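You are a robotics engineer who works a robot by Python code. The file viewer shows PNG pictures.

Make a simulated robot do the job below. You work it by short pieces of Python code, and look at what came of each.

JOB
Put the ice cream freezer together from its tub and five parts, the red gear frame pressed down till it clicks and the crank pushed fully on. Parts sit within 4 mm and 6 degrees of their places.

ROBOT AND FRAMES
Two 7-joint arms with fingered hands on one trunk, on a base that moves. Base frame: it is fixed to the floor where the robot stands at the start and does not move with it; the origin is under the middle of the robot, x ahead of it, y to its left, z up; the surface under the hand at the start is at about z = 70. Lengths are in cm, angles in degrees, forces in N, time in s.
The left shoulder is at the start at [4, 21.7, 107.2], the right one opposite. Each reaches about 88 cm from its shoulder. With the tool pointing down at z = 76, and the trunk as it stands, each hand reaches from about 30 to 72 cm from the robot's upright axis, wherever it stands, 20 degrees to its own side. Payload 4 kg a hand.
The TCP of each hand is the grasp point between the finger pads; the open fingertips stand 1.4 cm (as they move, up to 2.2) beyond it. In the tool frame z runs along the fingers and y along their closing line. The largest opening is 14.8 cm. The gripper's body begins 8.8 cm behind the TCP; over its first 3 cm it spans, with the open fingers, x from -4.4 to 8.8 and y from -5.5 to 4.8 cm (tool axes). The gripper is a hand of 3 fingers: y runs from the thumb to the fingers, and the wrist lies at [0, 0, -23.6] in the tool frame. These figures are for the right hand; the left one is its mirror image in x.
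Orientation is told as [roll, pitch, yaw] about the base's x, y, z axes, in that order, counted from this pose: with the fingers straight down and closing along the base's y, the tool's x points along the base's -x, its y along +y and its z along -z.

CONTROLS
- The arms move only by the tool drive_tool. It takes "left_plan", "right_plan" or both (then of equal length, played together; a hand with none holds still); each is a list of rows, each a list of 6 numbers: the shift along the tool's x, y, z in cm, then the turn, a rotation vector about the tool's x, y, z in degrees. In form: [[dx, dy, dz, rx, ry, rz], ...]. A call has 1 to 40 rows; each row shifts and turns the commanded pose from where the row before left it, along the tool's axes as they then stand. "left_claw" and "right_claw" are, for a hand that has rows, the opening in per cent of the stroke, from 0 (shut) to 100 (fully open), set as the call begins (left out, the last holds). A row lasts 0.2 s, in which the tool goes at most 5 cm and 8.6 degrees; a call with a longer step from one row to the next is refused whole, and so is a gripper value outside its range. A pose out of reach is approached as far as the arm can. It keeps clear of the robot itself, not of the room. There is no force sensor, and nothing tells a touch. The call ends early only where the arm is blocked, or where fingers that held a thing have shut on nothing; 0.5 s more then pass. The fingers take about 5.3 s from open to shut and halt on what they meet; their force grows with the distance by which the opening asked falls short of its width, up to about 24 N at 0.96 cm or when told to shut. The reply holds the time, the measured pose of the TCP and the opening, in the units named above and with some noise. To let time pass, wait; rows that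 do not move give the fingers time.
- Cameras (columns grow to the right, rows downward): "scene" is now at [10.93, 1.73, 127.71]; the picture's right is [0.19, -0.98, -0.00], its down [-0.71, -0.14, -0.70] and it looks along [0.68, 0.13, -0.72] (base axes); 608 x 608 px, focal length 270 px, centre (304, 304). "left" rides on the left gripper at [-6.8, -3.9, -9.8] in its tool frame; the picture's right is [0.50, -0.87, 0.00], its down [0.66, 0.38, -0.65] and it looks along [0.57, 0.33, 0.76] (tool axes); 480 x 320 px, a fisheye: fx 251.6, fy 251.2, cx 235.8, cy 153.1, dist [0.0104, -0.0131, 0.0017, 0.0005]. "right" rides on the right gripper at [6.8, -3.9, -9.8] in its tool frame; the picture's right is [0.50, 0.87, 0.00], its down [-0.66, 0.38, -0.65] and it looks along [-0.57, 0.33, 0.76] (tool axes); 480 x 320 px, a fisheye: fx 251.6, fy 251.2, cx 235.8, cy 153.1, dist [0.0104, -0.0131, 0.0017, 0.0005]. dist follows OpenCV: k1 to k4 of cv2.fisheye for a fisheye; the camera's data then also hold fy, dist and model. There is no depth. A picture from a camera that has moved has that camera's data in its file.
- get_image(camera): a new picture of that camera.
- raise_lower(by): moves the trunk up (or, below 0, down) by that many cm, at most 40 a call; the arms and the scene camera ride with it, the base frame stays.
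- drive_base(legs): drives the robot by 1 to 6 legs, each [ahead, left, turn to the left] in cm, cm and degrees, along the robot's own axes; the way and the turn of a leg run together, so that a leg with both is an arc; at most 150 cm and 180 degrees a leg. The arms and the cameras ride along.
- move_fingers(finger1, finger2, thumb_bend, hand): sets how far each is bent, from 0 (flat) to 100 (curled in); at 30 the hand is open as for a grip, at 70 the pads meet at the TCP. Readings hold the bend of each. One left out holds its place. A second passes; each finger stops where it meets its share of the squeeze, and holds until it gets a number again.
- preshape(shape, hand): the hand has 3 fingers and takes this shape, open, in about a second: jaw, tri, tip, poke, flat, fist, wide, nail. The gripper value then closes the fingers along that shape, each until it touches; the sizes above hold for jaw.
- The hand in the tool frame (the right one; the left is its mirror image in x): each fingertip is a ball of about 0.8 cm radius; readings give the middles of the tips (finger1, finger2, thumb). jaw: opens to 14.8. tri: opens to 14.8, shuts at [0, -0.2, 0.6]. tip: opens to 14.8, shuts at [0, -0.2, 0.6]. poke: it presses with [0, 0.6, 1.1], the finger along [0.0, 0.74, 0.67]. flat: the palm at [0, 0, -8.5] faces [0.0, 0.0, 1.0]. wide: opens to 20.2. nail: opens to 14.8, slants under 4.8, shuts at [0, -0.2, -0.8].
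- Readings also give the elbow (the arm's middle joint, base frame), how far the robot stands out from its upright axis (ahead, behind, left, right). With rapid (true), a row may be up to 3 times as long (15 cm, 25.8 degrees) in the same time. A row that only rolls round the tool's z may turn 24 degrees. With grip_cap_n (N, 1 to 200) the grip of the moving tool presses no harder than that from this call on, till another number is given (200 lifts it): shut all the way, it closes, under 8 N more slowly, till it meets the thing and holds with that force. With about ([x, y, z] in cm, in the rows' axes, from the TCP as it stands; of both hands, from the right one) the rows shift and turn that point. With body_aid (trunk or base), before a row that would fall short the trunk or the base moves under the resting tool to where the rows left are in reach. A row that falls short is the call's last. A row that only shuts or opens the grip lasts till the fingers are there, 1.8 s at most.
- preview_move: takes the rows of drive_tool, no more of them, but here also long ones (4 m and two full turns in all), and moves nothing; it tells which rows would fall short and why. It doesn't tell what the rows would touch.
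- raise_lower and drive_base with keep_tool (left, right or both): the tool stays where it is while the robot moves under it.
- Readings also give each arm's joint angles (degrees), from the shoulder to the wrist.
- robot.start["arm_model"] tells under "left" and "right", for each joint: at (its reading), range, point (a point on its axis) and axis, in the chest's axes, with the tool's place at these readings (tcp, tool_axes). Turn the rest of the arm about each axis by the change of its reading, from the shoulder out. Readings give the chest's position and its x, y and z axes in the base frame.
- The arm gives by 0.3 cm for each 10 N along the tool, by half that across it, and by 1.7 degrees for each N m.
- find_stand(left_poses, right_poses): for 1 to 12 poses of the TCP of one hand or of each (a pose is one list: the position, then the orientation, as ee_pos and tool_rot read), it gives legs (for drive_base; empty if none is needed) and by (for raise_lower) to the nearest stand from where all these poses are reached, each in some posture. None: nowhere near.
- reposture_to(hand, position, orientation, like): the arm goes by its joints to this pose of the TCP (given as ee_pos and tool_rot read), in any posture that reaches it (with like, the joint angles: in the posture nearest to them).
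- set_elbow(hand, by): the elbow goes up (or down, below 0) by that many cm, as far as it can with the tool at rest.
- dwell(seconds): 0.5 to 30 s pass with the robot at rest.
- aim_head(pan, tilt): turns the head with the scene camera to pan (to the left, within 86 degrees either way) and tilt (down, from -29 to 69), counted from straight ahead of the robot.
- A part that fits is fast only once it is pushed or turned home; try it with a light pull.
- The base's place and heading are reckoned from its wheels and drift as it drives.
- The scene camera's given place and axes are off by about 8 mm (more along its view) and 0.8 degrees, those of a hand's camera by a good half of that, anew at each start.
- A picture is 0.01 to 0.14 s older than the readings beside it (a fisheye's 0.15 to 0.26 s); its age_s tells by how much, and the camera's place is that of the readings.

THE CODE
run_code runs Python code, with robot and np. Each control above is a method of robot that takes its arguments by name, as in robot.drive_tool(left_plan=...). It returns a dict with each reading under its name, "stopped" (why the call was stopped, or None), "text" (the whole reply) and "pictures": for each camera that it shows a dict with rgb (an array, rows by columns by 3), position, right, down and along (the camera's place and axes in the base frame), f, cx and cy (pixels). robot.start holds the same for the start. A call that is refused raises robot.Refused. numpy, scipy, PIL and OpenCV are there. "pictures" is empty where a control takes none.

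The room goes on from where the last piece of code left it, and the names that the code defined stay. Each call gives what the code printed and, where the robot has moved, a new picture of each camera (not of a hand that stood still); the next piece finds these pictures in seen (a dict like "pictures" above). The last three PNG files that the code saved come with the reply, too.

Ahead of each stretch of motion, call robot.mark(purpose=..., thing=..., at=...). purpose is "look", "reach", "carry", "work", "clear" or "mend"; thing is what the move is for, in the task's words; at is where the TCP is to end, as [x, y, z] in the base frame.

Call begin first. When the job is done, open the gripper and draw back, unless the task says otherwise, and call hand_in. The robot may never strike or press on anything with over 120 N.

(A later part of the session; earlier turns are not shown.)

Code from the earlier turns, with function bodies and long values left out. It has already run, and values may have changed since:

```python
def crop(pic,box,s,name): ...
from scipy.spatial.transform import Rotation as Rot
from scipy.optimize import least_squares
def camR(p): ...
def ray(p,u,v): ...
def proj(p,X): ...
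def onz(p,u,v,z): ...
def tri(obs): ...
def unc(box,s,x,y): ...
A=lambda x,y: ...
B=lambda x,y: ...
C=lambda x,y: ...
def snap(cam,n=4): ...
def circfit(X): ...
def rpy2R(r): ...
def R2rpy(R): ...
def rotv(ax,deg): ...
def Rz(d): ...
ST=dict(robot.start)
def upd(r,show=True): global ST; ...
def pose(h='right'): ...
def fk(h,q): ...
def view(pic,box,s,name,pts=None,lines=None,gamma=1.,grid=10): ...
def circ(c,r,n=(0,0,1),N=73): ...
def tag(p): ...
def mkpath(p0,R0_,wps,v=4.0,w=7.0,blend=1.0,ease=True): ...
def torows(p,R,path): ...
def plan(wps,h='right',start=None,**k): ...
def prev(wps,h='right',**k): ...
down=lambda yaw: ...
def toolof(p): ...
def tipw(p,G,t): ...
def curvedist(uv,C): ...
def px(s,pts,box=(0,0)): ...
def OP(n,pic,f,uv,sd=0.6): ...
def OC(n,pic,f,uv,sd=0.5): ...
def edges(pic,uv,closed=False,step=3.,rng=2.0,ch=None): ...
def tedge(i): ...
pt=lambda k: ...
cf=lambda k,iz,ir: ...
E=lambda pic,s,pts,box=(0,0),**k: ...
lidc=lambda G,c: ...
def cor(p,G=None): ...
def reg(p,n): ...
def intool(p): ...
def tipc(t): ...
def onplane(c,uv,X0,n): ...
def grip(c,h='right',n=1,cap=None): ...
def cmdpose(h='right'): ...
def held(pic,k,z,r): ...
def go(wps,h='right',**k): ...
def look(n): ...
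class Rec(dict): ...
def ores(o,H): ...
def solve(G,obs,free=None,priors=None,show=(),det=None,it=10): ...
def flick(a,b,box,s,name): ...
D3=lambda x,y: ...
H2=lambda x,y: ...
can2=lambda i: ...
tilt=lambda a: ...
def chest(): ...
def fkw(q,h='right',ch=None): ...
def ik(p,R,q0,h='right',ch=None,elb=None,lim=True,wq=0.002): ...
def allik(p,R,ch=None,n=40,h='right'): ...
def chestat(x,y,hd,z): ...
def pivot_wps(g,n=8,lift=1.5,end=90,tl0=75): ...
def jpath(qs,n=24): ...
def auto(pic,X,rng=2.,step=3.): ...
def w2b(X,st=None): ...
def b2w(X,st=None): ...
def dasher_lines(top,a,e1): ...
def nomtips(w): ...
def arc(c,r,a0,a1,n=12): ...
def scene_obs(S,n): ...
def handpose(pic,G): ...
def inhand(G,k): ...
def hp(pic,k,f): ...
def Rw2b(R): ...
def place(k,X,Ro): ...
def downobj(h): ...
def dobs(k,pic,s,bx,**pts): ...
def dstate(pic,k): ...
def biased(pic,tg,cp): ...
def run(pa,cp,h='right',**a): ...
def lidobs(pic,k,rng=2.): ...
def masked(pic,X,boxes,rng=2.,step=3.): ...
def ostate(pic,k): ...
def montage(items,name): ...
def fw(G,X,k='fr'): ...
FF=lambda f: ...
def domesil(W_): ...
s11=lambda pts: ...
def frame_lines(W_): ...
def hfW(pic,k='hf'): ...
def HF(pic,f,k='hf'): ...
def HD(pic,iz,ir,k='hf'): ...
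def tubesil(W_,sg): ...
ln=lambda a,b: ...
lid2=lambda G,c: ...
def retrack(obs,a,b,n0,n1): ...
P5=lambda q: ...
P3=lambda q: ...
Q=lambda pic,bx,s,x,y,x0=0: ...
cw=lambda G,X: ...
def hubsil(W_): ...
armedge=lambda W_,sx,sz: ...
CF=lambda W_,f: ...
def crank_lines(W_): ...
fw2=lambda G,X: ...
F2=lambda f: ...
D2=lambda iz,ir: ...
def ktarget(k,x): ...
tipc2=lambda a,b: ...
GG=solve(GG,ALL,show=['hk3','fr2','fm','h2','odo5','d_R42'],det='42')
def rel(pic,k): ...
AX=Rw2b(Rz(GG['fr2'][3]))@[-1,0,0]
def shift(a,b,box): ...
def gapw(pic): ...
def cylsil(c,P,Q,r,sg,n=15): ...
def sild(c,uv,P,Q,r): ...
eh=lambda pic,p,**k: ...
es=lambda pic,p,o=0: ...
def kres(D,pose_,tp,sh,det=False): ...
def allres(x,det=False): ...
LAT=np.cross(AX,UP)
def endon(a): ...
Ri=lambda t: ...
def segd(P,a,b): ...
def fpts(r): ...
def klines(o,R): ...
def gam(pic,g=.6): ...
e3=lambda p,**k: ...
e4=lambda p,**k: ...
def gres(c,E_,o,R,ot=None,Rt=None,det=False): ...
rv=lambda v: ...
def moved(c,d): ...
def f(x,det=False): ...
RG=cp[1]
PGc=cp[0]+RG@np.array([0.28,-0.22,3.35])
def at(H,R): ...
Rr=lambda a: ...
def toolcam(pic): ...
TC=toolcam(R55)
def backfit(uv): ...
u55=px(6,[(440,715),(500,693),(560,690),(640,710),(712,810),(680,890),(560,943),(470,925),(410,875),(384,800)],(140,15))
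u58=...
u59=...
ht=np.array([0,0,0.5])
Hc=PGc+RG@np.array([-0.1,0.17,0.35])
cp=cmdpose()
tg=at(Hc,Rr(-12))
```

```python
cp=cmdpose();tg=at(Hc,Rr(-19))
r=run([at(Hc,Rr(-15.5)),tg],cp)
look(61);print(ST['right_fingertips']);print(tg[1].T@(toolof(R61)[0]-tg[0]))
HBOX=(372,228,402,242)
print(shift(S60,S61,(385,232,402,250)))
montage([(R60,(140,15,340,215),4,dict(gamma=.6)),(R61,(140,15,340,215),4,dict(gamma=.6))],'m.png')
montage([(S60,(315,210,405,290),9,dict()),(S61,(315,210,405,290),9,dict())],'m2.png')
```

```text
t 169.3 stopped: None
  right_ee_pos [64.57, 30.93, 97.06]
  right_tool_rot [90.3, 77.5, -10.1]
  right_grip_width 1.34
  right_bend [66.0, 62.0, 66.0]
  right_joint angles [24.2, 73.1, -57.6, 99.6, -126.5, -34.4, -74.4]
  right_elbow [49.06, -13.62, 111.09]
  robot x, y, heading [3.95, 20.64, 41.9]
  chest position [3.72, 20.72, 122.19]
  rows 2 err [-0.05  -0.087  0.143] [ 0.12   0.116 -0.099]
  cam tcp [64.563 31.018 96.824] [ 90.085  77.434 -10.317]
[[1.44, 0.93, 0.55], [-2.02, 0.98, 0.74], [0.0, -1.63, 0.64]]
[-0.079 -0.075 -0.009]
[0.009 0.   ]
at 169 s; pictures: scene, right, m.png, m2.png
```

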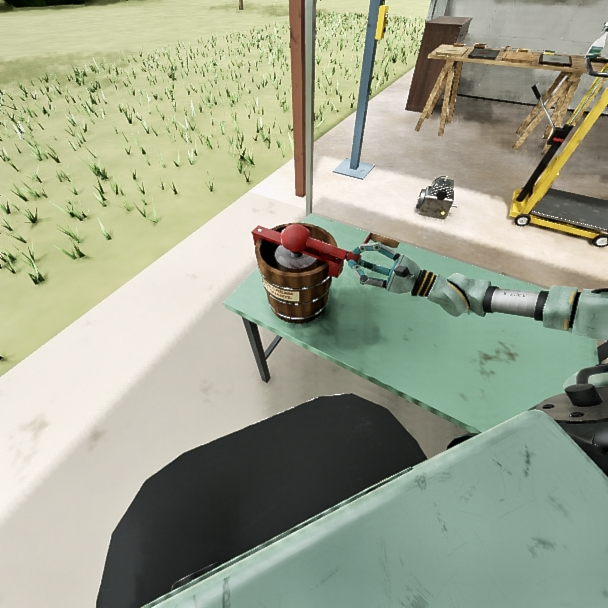

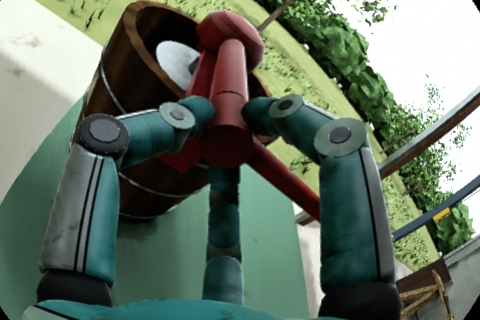

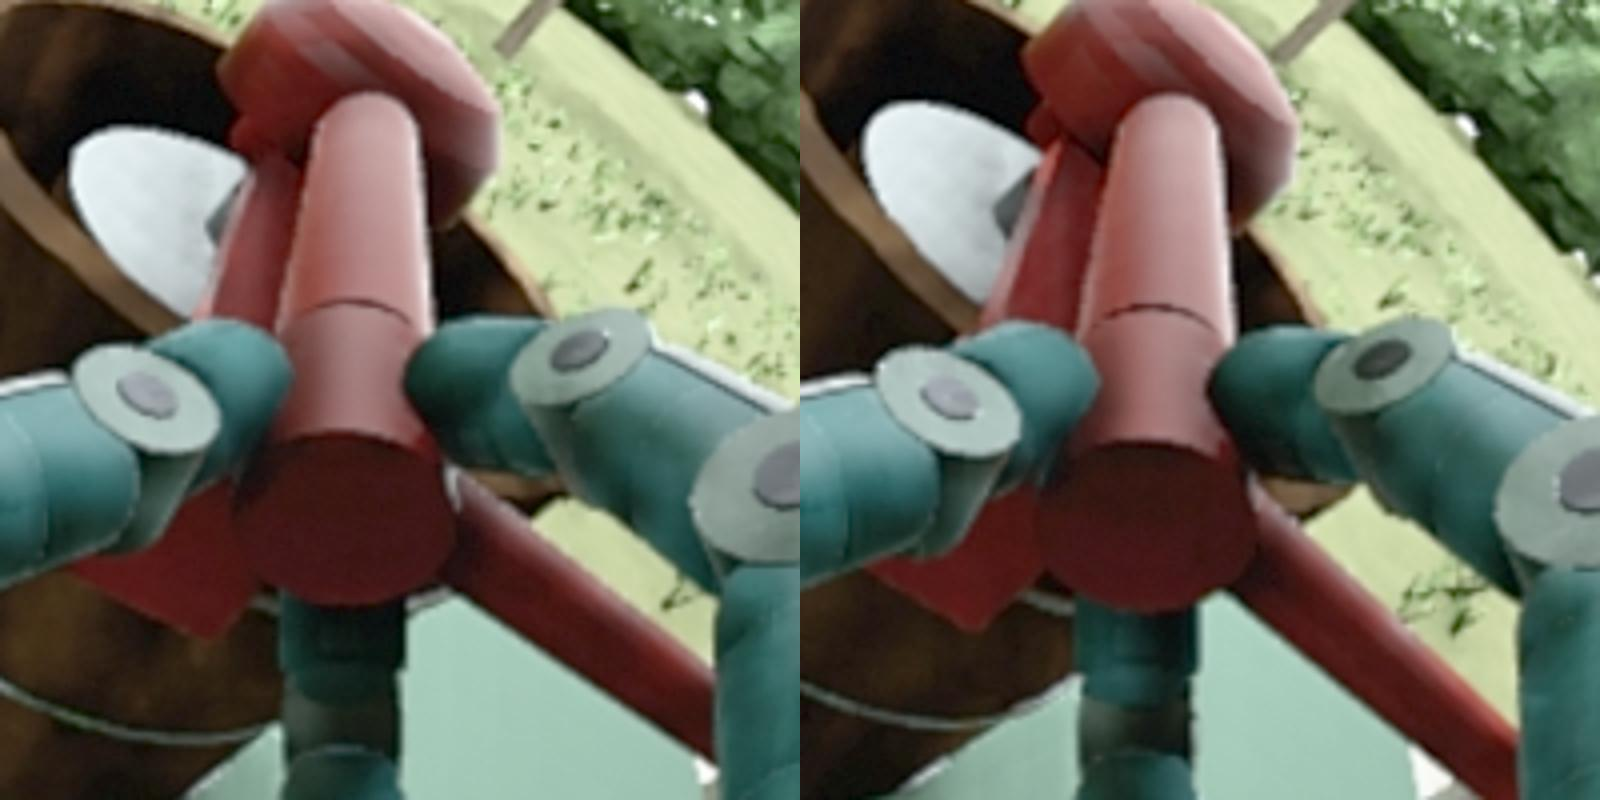

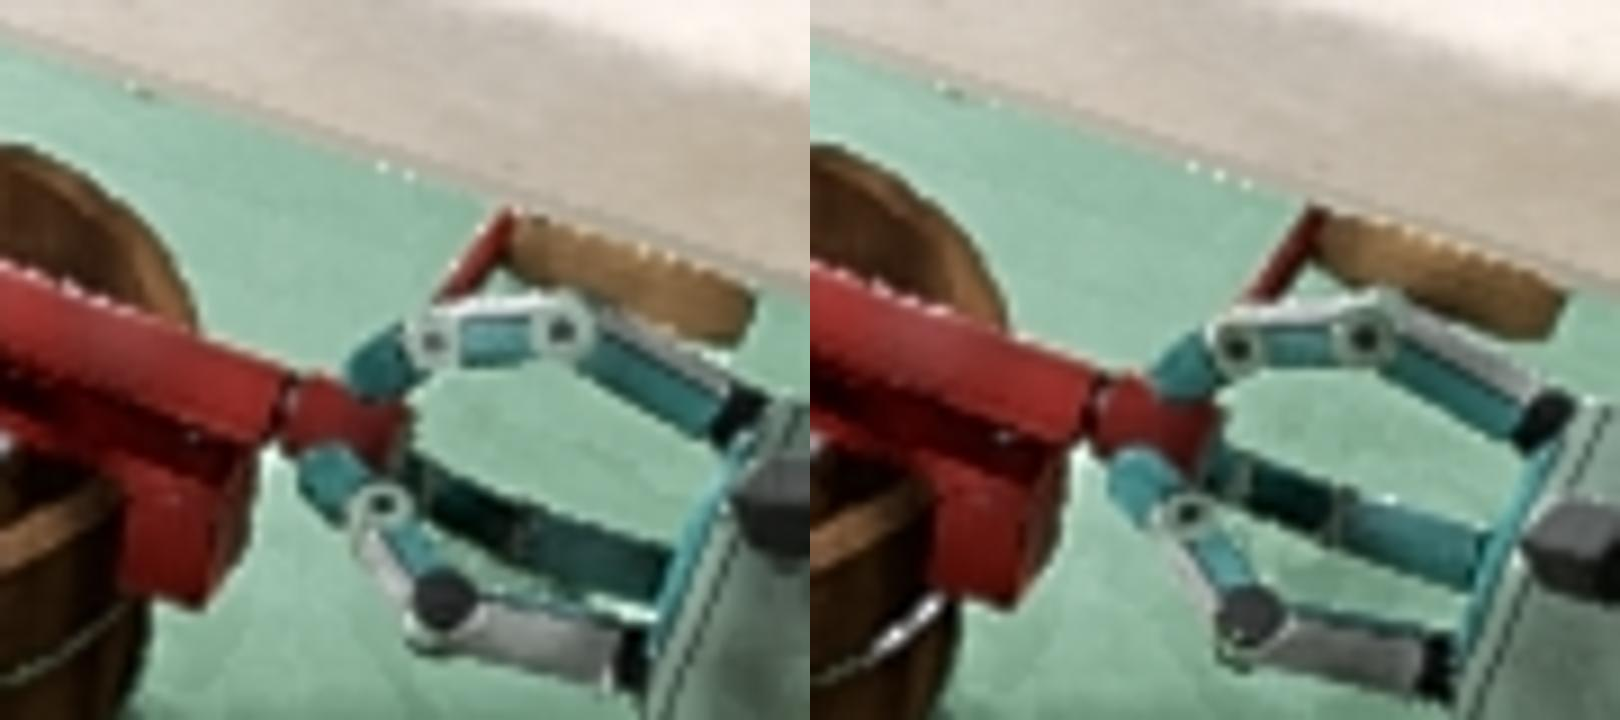

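```python
cp=cmdpose();ht0=ht.copy();ht1=np.array([-0.35,0.68,0.3]);pa=[]
for t in (0.2,0.6,1,1):
    ht=ht0*(1-t)+ht1*t;pa.append(at(Hc,Rr(-19+5*t)))
tg=pa[-1]
r=run(pa,cp,right_claw=0,grip_cap_n=200)
look(62);print(ST['right_fingertips']);print(tg[1].T@(toolof(R62)[0]-tg[0]))
montage([(R61,(140,15,340,215),4,dict(gamma=.6)),(R62,(140,15,340,215),4,dict(gamma=.6))],'m.png')
montage([(S61,(315,210,405,290),9,dict()),(S62,(315,210,405,290),9,dict())],'m2.png')
```

```text
t 170.7 stopped: None
  right_ee_pos [64.06, 31.24, 97.1]
  right_tool_rot [87.5, 82.6, -12.9]
  right_grip_width 1.74
  right_bend [67.0, 67.0, 67.0]
  right_joint angles [24.1, 73.3, -57.6, 101.3, -124.7, -32.9, -72.2]
  right_elbow [48.62, -13.77, 111.3]
  robot x, y, heading [3.96, 20.64, 41.9]
  chest position [3.94, 20.66, 122.25]
  rows 4 err [ 0.113 -0.102 -0.074] [-0.241  0.291 -0.128]
  cam tcp [64.099 31.403 96.943] [ 87.283  82.475 -13.198]
[[1.35, 0.81, 0.45], [-1.76, 0.13, 0.41], [0.01, -0.84, 0.28]]
[-0.247  0.107  0.086]
at 171 s; pictures: scene, right, m.png, m2.png
```

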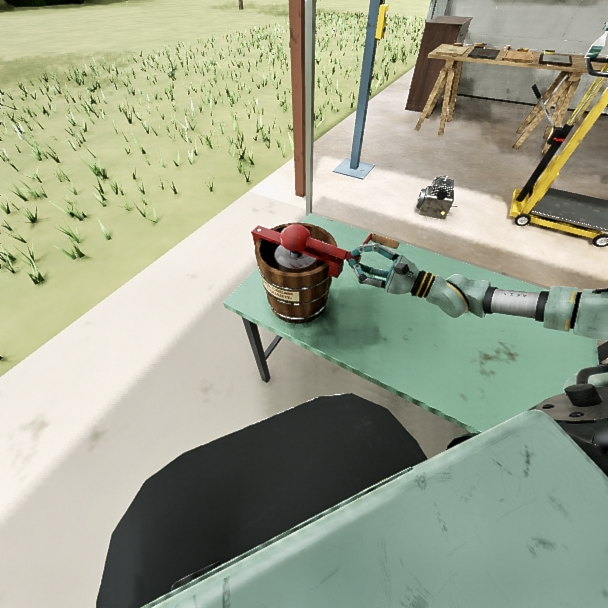

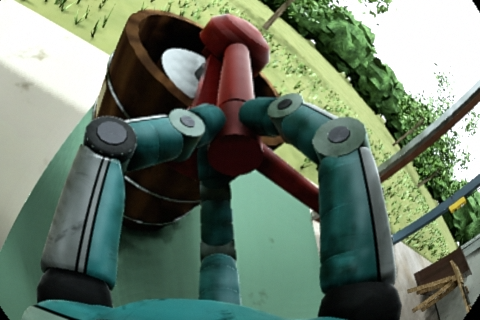

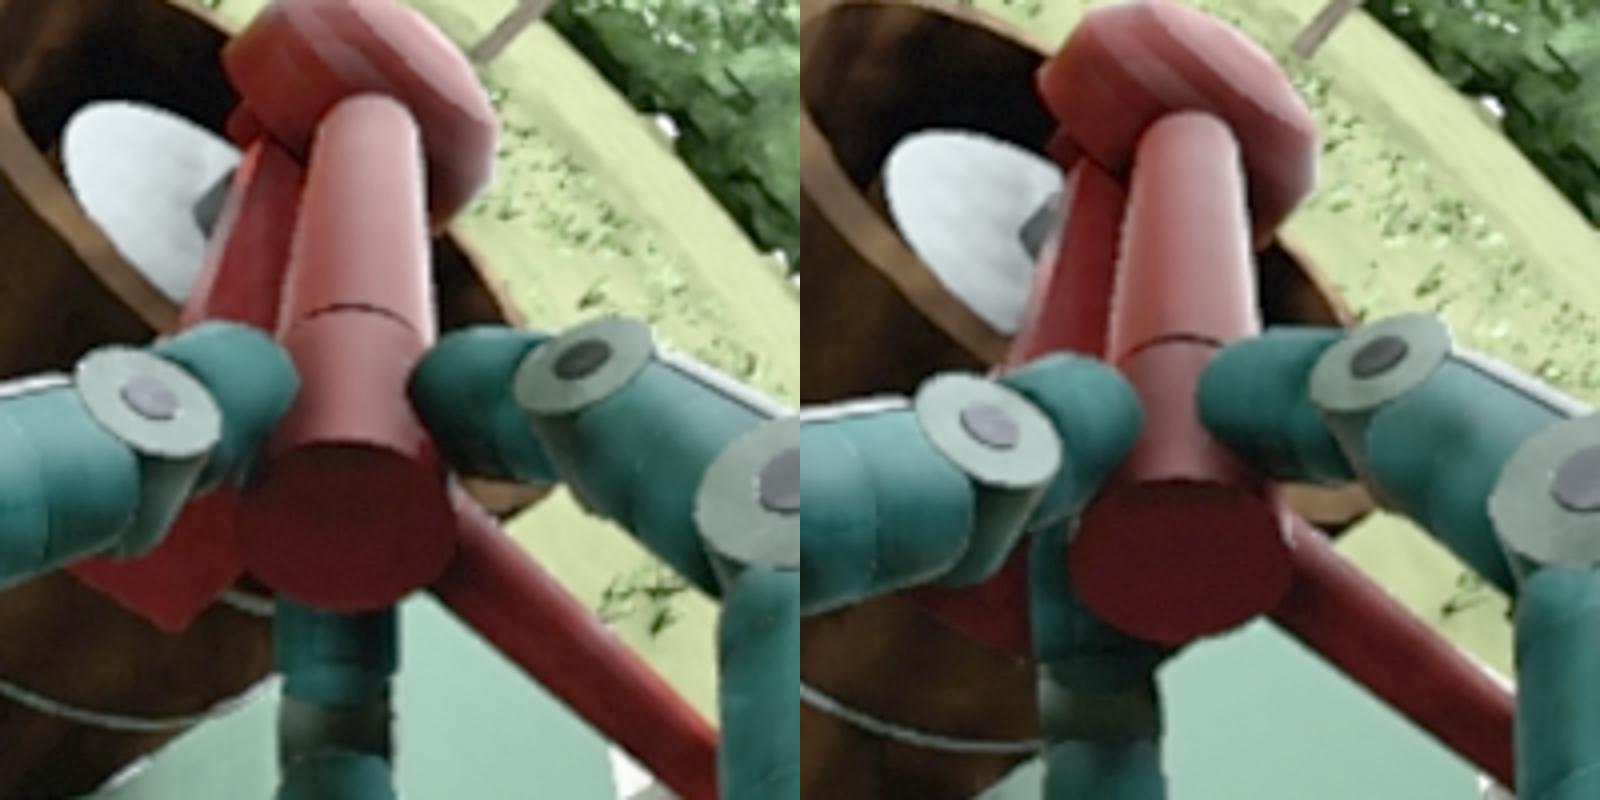

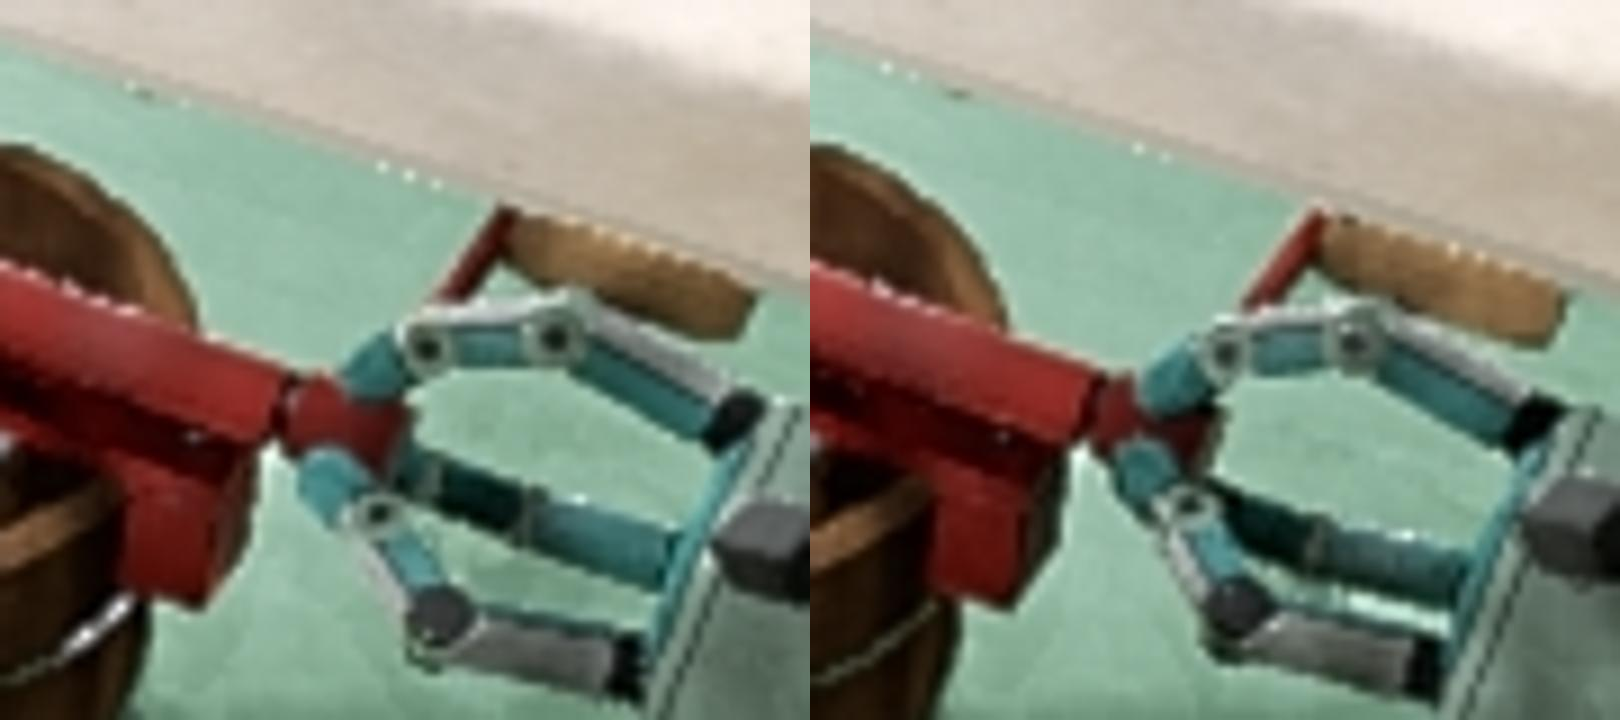

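```python
ht=np.array([0,0,0.5]);cp=cmdpose()
def rollrows(H,a0,a1,step=20):
    n=int(np.ceil(abs(a1-a0)/step));return [at(H,Rr(a)) for a in np.linspace(a0,a1,n+1)[1:]]
AG=-136
Hb=Hc-2.6*AX
pa=[cp,cp,((cp[0]+at(Hb,cp[1])[0])/2,Rr(-19)),at(Hb,Rr(-27))]+rollrows(Hb,-27,AG+5)+[at(Hc-1.3*AX,Rr(AG)),at(Hc,Rr(AG))]
test=pa+[at(Hc,Rr(AG-14)),at(Hc-3.3*AX,Rr(AG-14))]+rollrows(Hc-3.3*AX,AG-14,AG+80)+[at(Hc+1*AX,Rr(AG+80))]
print(np.array(torows(*cp,pa)))
print(robot.preview_move(right_plan=torows(*cp,test))['text'],ST["right joints allow a turn about the tool's z of"])
```

```text
[[  0.      0.      0.      0.      0.      0.   ]
 [  0.      0.      0.      0.      0.      0.   ]
 [ -0.17    0.343  -1.429  -0.004   0.005  -5.015]
 [ -0.199   0.327  -1.429   0.      0.     -8.   ]
 [  0.      0.      0.      0.      0.    -17.333]
 [  0.      0.      0.      0.      0.    -17.333]
 [  0.      0.      0.     -0.      0.    -17.333]
 [  0.      0.      0.     -0.      0.    -17.333]
 [  0.      0.      0.     -0.      0.    -17.333]
 [  0.      0.      0.     -0.      0.    -17.333]
 [ -0.002  -0.      1.3    -0.     -0.     -5.   ]
 [ -0.002  -0.001   1.3     0.      0.      0.   ]]
right hand would fall short: row 13, 14 (row 13: joint 5, 7 at its end (1 is at the shoulder); short by 0.1 cm and 5.0 degrees; another posture of the arm reaches the last pose; with body_aid the robot looks for a place from which the rows are in reach)
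right fingertips at the last pose, as now bent (base frame): [[64.4, 32.6, 98.4], [66.3, 32.1, 96.0], [64.3, 32.4, 96.2]] [250.0, -130.0]
at 171 s; pictures: scene
```

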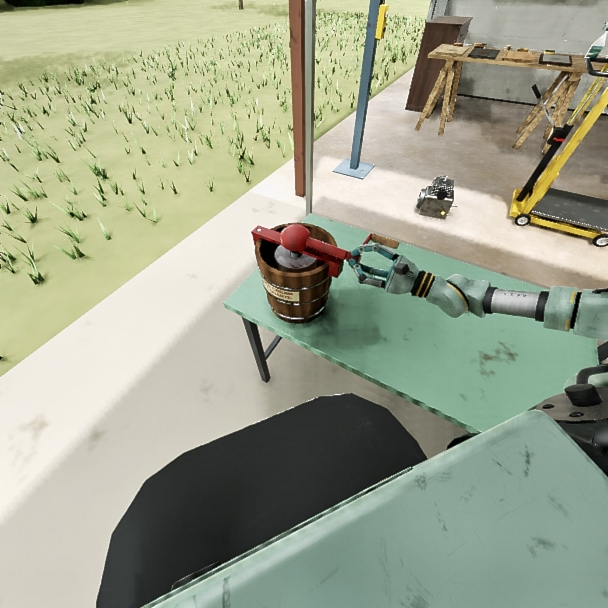

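```python
print('V grip -152');allik(*at(Hc,Rr(-152)),n=30)
o,Rtop=toolof(R47)
Rside=lambda a:Rot.from_rotvec(np.radians(a)*AX).as_matrix()@Rtop
print(Rside(-90)[:,2],LAT)
HH=Hc.copy()
for a in (-95,-45,0):
    print('side',a);allik(HH-3*AX,Rside(a),n=16)
```

```text
V grip -152
[  91.   67. -147.  100.  -84.  -64.  141.] [ 55.  -7. 120.]
[  57.   75.  -99.  100. -106.  -45.  143.] [ 52. -12. 115.]
[  -2.   39.    9.  100.  128.  -46. -116.] [38. -9. 94.]
[   4.   22.   26.  100.  117.  -72. -100.] [35. -1. 89.]
[ 12.  10.  40. 100. 114. -96. -91.] [34.  7. 88.]
[ 12.  10.  40. 100. 114. -96. -91.] [34.  8. 88.]
[  74.   73. -121.  100.   56.   52.  -66.] [ 53. -10. 117.]
[  65.   74. -110.  100.   53.   48.  -63.] [ 52. -11. 116.]
[ 47.  75. -86. 100.  47.  41. -56.] [ 51. -12. 114.]
[ 11.  69. -38. 100.  20.  29. -29.] [ 47. -14. 108.]
[  5.  65. -27. 100.   5.  26. -15.] [ 46. -14. 106.]
[  4.  64. -25. 100.  -0.  26. -11.] [ 46. -14. 105.]
[  2.  62. -21. 100.  -8.  26.  -4.] [ 45. -14. 104.]
[ -2.  52.  -6. 100. -45.  31.  24.] [ 42. -13.  99.]
[ -3.  50.  -3. 100. -52.  33.  29.] [ 41. -12.  98.]
[ -3.  47.   0. 100. -59.  36.  33.] [ 40. -12.  97.]
[ -1.  34.  14. 100. -85.  54.  41.] [37. -7. 92.]
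[ -0.  32.  16. 100. -88.  56.  41.] [37. -6. 92.]
[ 38.  -7.  75. 100. 164. 162. -26.] [38. 24. 94.]
[ 0.975 -0.195  0.108] [ 0.984 -0.18   0.   ]
side -95
[  35.   34.  -71.  105.   17. -164.  -52.] [47.  6. 96.]
[  34.   34.  -71.  105.   16. -163.  -54.] [47.  6. 96.]
[  23.   29.  -53.  105.  -18. -133.  -85.] [42.  5. 92.]
[ 35.  34. -71. 105.  49. 164. -21.] [47.  6. 96.]
[ 35.  34. -71. 105.  49. 164. -21.] [47.  6. 96.]
[ 35.  34. -71. 105.  49. 164. -21.] [47.  6. 96.]
[  9.  14. -27. 105.  68.  97.  10.] [32.  7. 87.]
[  4. -11.   1. 105.  64.  57.  25.] [20. 16. 87.]
[  5. -23.  14. 105.  55.  39.  37.] [17. 21. 89.]
side -45
[ 103.   38. -131.  123.   90. -121.  -30.] [ 57.  12. 127.]
[  27.   13.  -16.  123.   43. -164.  -98.] [40. 14. 91.]
[  27.   13.  -16.  123.   43. -164.  -98.] [40. 14. 91.]
[  24.   -0.   -4.  123.   11. -138. -134.] [34. 19. 90.]
[ 109.   32. -141.  123. -164.  111.   79.] [ 56.  14. 131.]
[ 109.   32. -141.  123. -164.  111.   79.] [ 56.  14. 131.]
[ 27.  13. -16. 123.  74. 164. -66.] [40. 14. 91.]
[ 26. -18.  12. 123.  92. 111. -58.] [27. 27. 92.]
[ 27. -23.  16. 123.  94. 104. -59.] [26. 29. 93.]
side 0
[  59.  -18.   46.  100.   11. -163. -152.] [ 38.  35. 106.]
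[ 123.   42. -147.  100.  -94.   66.   42.] [ 55.   7. 135.]
[ 110.   51. -124.  100. -112.   86.   38.] [ 57.   3. 129.]
[  77.   54.  -74.  100. -145.  122.   19.] [ 57.   2. 118.]
[  64.   50.  -55.  100. -164.  140.    4.] [ 56.   3. 113.]
[-56. 140.  30. 100. -91.  64.  42.] [ 55.   7. 136.]
[ -66.  131.   50.  100. -107.   81.   40.] [ 57.   4. 131.]
[123. -10. 147. 100.  41.  42. -49.] [ 42.  32. 140.]
at 171 s; pictures: none, as the robot has not moved
```

```python
c0,Rc0=chest();q0=np.array(ST['right_joint angles'])
for dz in (10,5,0,-5,-10,-15,-20):
    ch=(c0+[0,0,dz],Rc0);q=q0.copy();last=None
    for t in np.linspace(0,1,5):q,e,el=ik(*at(Hc,Rr(-14)),q,ch=(c0+[0,0,dz*t],Rc0))
    qs=q.copy()
    for a in range(-20,-200,-3):
        q,e,el=ik(*at(Hc,Rr(a)),q,ch=ch,wq=5e-4)
        if e>.1:break
        last=(a,q.round(0),el.round(0))
    print(dz,qs.round(0),last)
```

```text
10 [  23.   62.  -63.   82. -130.  -46.  -65.] (-140, array([   7.,   55.,  -34.,   82., -162.,  -40., -172.]), array([ 45., -11., 110.]))
5 [  24.   68.  -61.   92. -128.  -40.  -68.] (-140, array([   6.,   60.,  -31.,   92., -161.,  -33., -172.]), array([ 45., -13., 108.]))
0 [  25.   73.  -59.  100. -126.  -34.  -70.] (-143, array([   5.,   65.,  -27.,  100., -163.,  -26., -172.]), array([ 46., -14., 106.]))
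-5 [  28.   78.  -56.  106. -125.  -29.  -70.] (-146, array([   4.,   70.,  -23.,  106., -164.,  -21., -172.]), array([ 47., -16., 103.]))
-10 [  32.   82.  -55.  111. -125.  -23.  -68.] (-149, array([   6.,   75.,  -21.,  111., -163.,  -17., -172.]), array([ 47., -16., 102.]))
-15 [  37.   85.  -54.  115. -130.  -18.  -61.] (-155, array([   9.,   80.,  -19.,  114., -164.,  -13., -172.]), array([ 48., -17., 100.]))
-20 [  47.   87.  -55.  117. -145.  -13.  -43.] (-161, array([  20.,   85.,  -26.,  117., -164.,  -11., -172.]), array([ 48., -17.,  99.]))
at 171 s; pictures: none, as the robot has not moved
```

```python
robot.mark(purpose='mend',thing='crank',at=[float(v) for v in at(Hc,Rr(-138))[0]])
cp=cmdpose();Hb=Hc-2.8*AX
pa=[cp,(cp[0]+cp[1]@[-.2,.3,0],cp[1]),(at(Hc-.3*AX,cp[1])[0],cp[1]),at(Hc-1.6*AX,Rr(-18)),at(Hb,Rr(-26))]+rollrows(Hb,-26,-100)
r=run(pa,cp,right_claw=33)
r=upd(robot.raise_lower(by=-15,keep_tool='right'))
cp=cmdpose();AG=-138;print(cp[0]-at(Hb,Rr(-100))[0])
pa=[at(Hb,Rr(-108))]+rollrows(Hb,-108,AG+6)+[at(Hc-1.4*AX,Rr(AG)),at(Hc,Rr(AG))]
test=pa+[at(Hc,Rr(AG-14)),at(Hc-3.3*AX,Rr(AG-14))]+rollrows(Hc-3.3*AX,AG-14,AG+80)+[at(Hc+1*AX,Rr(AG+80))]
print(robot.preview_move(right_plan=torows(*cp,test))['text'])
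```

```text
t 174.1 stopped: None
  right_ee_pos [63.96, 28.4, 96.87]
  right_tool_rot [89.8, -3.8, -10.3]
  right_grip_width 4.9
  right_bend [57.0, 57.0, 57.0]
  right_joint angles [10.0, 74.3, -42.9, 100.6, -133.3, -35.2, -149.7]
  right_elbow [47.34, -15.82, 110.64]
  robot x, y, heading [3.96, 20.64, 41.9]
  chest position [3.73, 20.64, 122.31]
  rows 9 err [-0.156  0.137 -0.047] [-0.194 -0.132 -0.019]
t 176.9 stopped: None
  right_ee_pos [64.17, 28.35, 96.87]
  right_tool_rot [89.8, -3.5, -10.4]
  right_grip_width 4.9
  right_bend [57.0, 57.0, 57.0]
  right_joint angles [14.6, 90.6, -35.2, 115.6, -123.7, -25.0, -147.8]
  right_elbow [46.99, -18.21, 106.68]
  robot x, y, heading [3.96, 20.64, 41.9]
  chest position [3.76, 20.7, 107.28]
[-0.02   0.055 -0.011]
every row is in reach
right fingertips at the last pose, as now bent (base frame): [[63.8, 32.8, 99.8], [68.1, 32.0, 96.4], [63.0, 32.9, 94.4]]
at 177 s; pictures: scene, right, left
```

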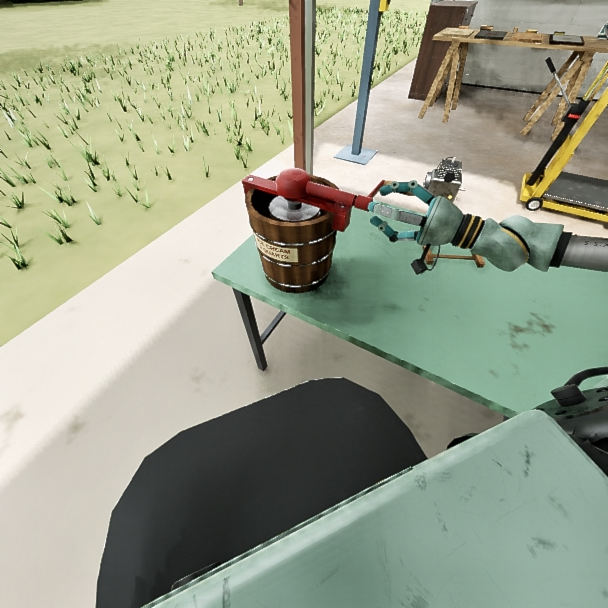

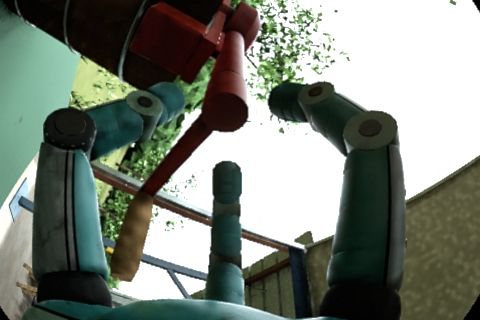

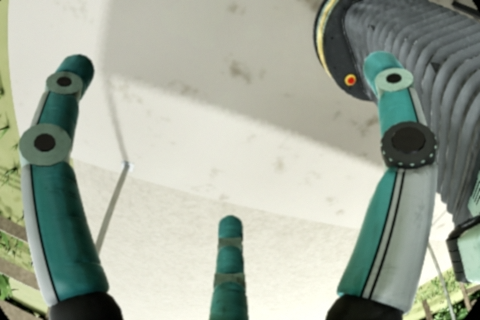

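```python
look(63)
o,R=toolof(R63);cp=cmdpose();print(cp[1].T@(o-cp[0]))
def tl(x,a):
    x=np.array(x,float);d=np.array([np.sin(np.radians(a)),np.cos(np.radians(a)),0])
    return [circ(x-[0,0,1.35],1.31),circ(x+[0,0,1.62],1.31),np.linspace(x,x+11.7*d,12),np.linspace(x+11.7*d,x+11.7*d-[0,0,7.9],8)]
view(toolcam(R63),(90,0,330,300),4,'m.png',gamma=.6,lines=tl([0,0,3.3],-100))
```

```text
cam tcp [64.275 28.259 97.042] [ 89.695  -3.538 -10.422]
[-0.194  0.124 -0.026]
at 177 s; pictures: scene, m.png
```

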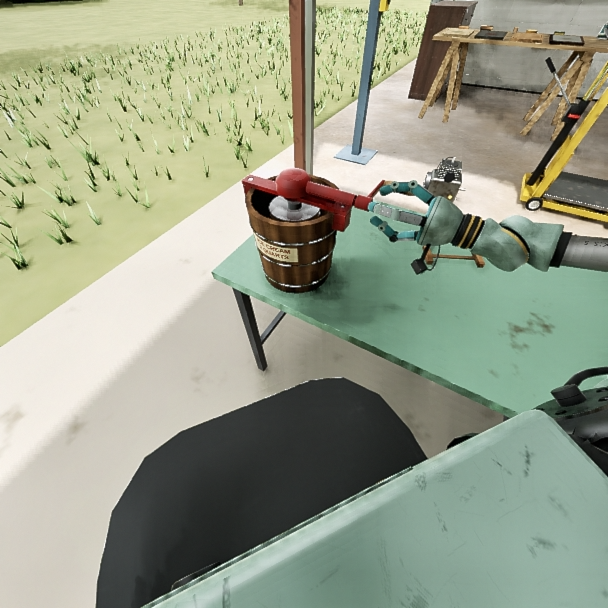

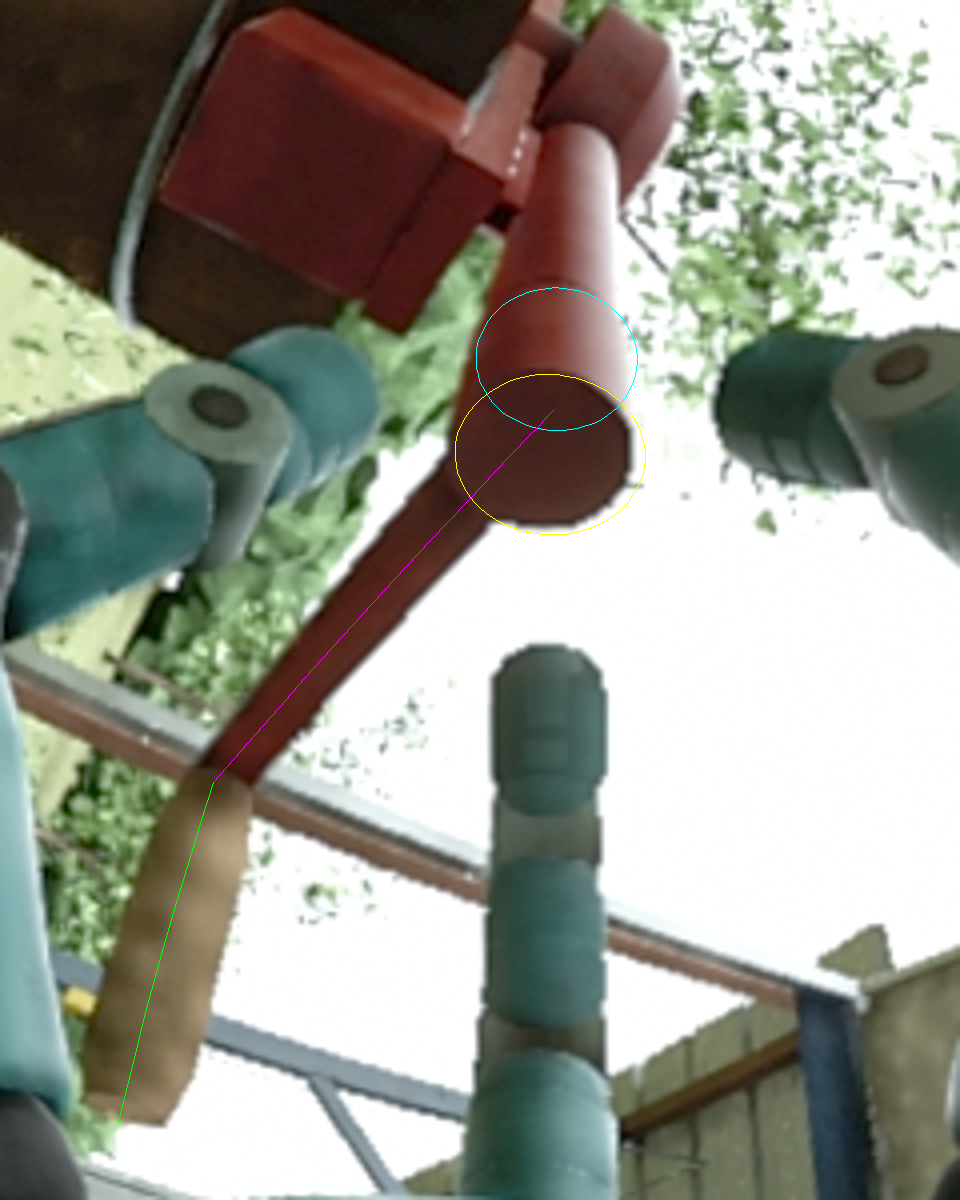

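```python
Hc=Hc+cp[1]@np.array([0.0,-0.07,0.1])
pa=[at(Hb,Rr(-108))]+rollrows(Hb,-108,AG+6,step=14)+[at(Hc-1.9*AX,Rr(AG)),at(Hc-.7*AX,Rr(AG)),at(Hc,Rr(AG))]
r=run(pa,cp,right_claw=29);tg=pa[-1]
r=upd(robot.move_fingers(finger1=78,finger2=78,thumb_bend=65,hand='right'))
look(64);print(ST['right_fingertips']);print(tg[1].T@(toolof(R64)[0]-tg[0]))
view(toolcam(R64),(90,0,330,320),4,'m.png',gamma=.6,lines=tl([0,0,.5],AG))
view(S64,(320,160,420,250),9,'m2.png')
```

```text
t 179.8 stopped: None
  right_ee_pos [64.78, 31.14, 96.84]
  right_tool_rot [90.1, -41.6, -10.2]
  right_grip_width 4.22
  right_bend [58.0, 59.0, 59.0]
  right_joint angles [12.4, 81.6, -24.8, 114.1, -152.3, -14.9, -165.1]
  right_elbow [47.87, -16.89, 101.02]
  robot x, y, heading [3.96, 20.64, 41.9]
  chest position [3.81, 20.82, 107.14]
  rows 6 err [ 0.138  0.026 -0.007] [0.112 0.016 0.16 ]
t 181.2 stopped: None
  right_ee_pos [64.76, 31.05, 96.88]
  right_tool_rot [89.8, -41.7, -10.3]
  right_grip_width 1.77
  right_bend [65.0, 66.0, 65.0]
  right_joint angles [12.5, 81.7, -24.9, 114.1, -152.4, -14.6, -165.2]
  right_elbow [48.09, -16.79, 101.31]
  robot x, y, heading [3.96, 20.64, 41.9]
  chest position [3.87, 20.81, 107.07]
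  cam tcp [64.939 31.011 96.78 ] [ 89.823 -41.637 -10.226]
[[1.52, 0.97, 0.43], [-1.39, 0.98, 0.48], [0.03, -1.95, 0.52]]
[-0.188 -0.257 -0.049]
at 181 s; pictures: scene, right, m.png, m2.png
```

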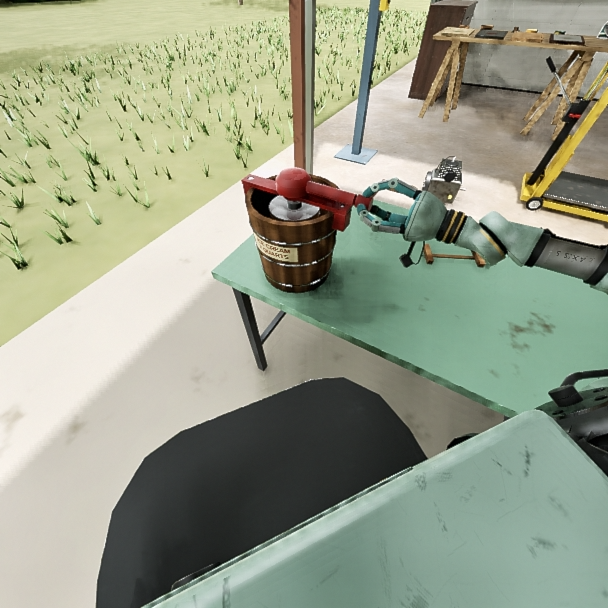

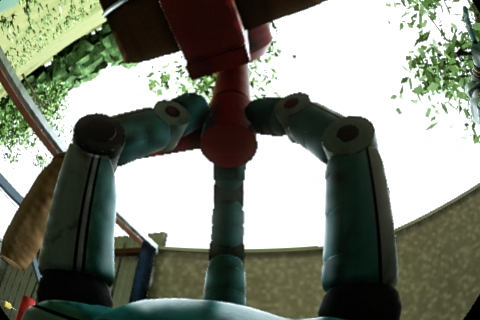

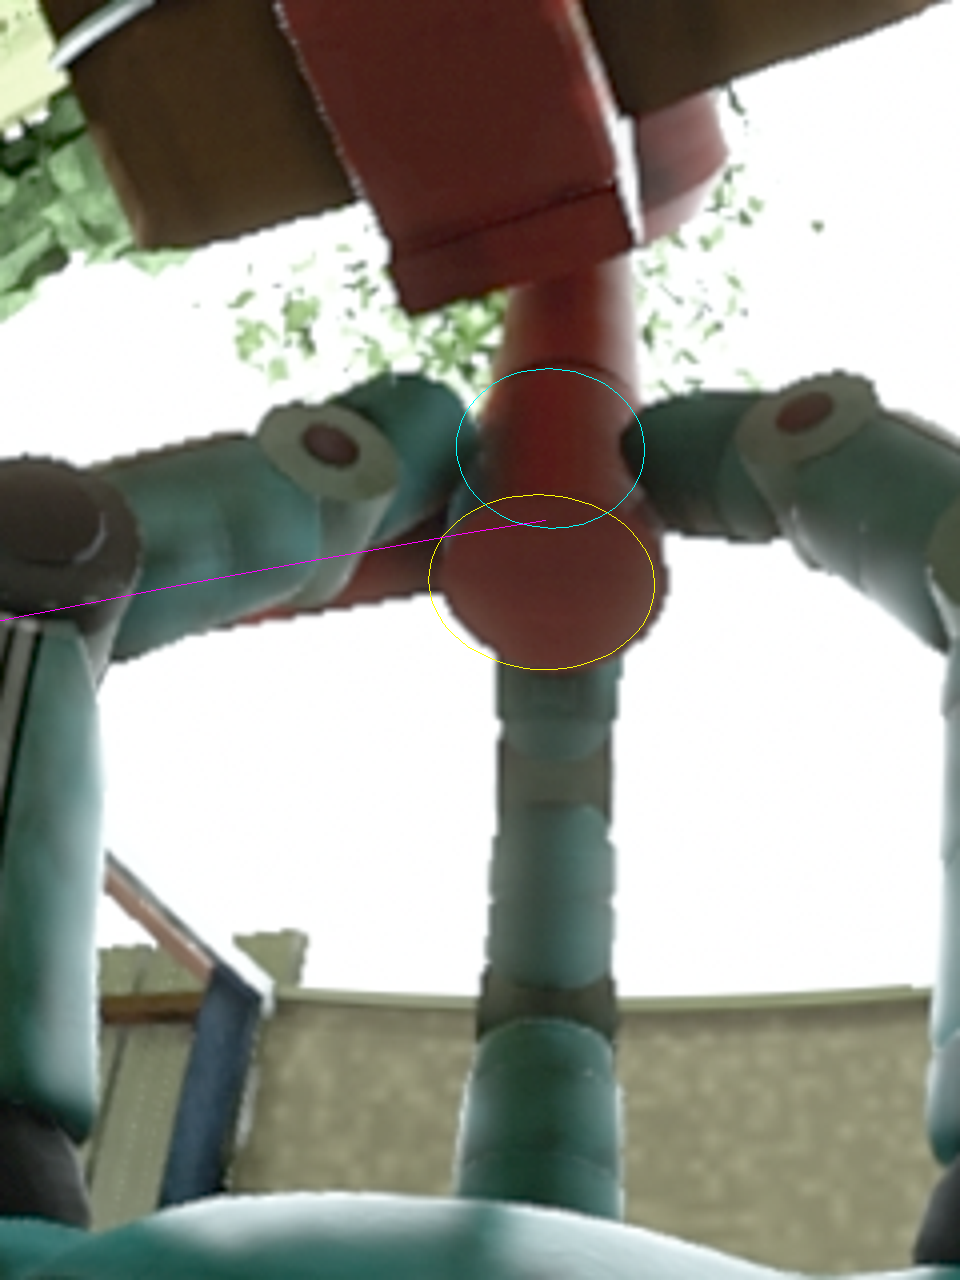

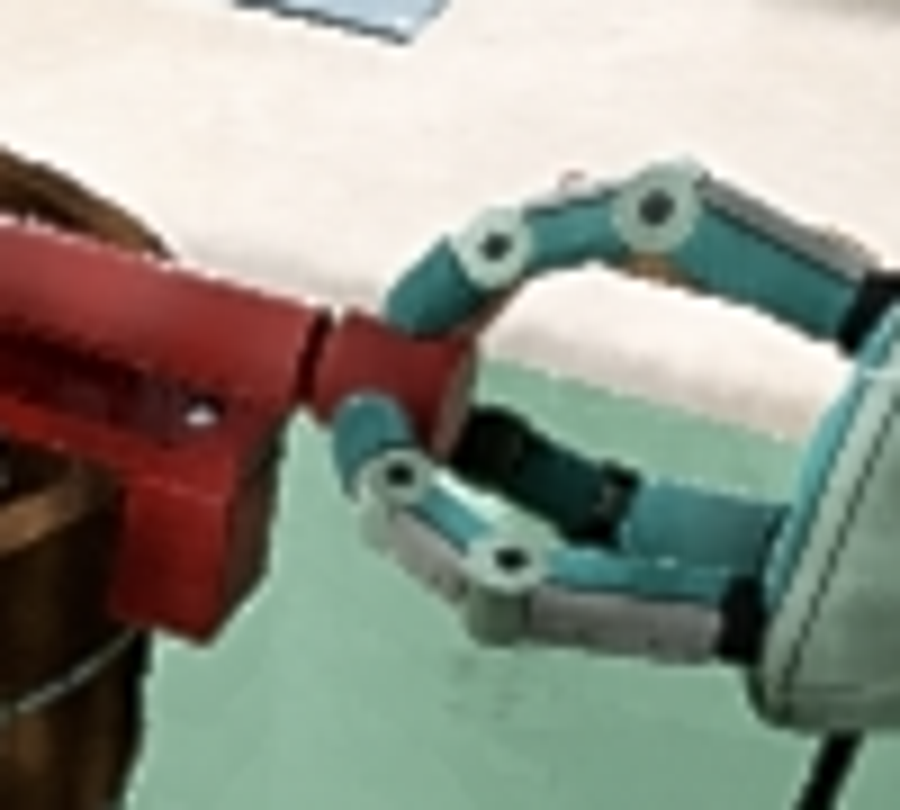

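```python
cp=cmdpose();tg=at(Hc,Rr(AG-9))
r=run([at(Hc,Rr(AG-4.5)),tg],cp)
look(65);print(ST['right_fingertips']);print(tg[1].T@(toolof(R65)[0]-tg[0]))
montage([(toolcam(globals()['R%d'%n]),(0,40,300,300),3,dict(gamma=.6,lines=tl([.07,.14,.5],AG)+tl([.07,.14,.5],AG-9)[2:])) for n in (64,65)],'m.png')
montage([(S64,(320,160,420,250),8,{}),(S65,(320,160,420,250),8,{})],'m2.png')
```

```text
t 182.0 stopped: None
  right_ee_pos [64.9, 31.14, 96.66]
  right_tool_rot [89.4, -50.2, -10.1]
  right_grip_width 1.83
  right_bend [65.0, 66.0, 64.0]
  right_joint angles [11.2, 81.0, -23.1, 114.2, -155.9, -13.8, -171.2]
  right_elbow [47.87, -16.77, 100.81]
  robot x, y, heading [3.96, 20.64, 41.9]
  chest position [3.84, 20.78, 107.08]
  rows 2 err [ 0.258  0.026 -0.187] [-0.267  0.491 -0.269]
  cam tcp [64.832 31.146 96.768] [ 89.599 -50.323 -10.221]
[[1.45, 1.19, 0.38], [-1.47, 0.91, 0.43], [-0.04, -1.82, 0.55]]
[-0.054 -0.191  0.065]
at 182 s; pictures: scene, right, m.png, m2.png
```

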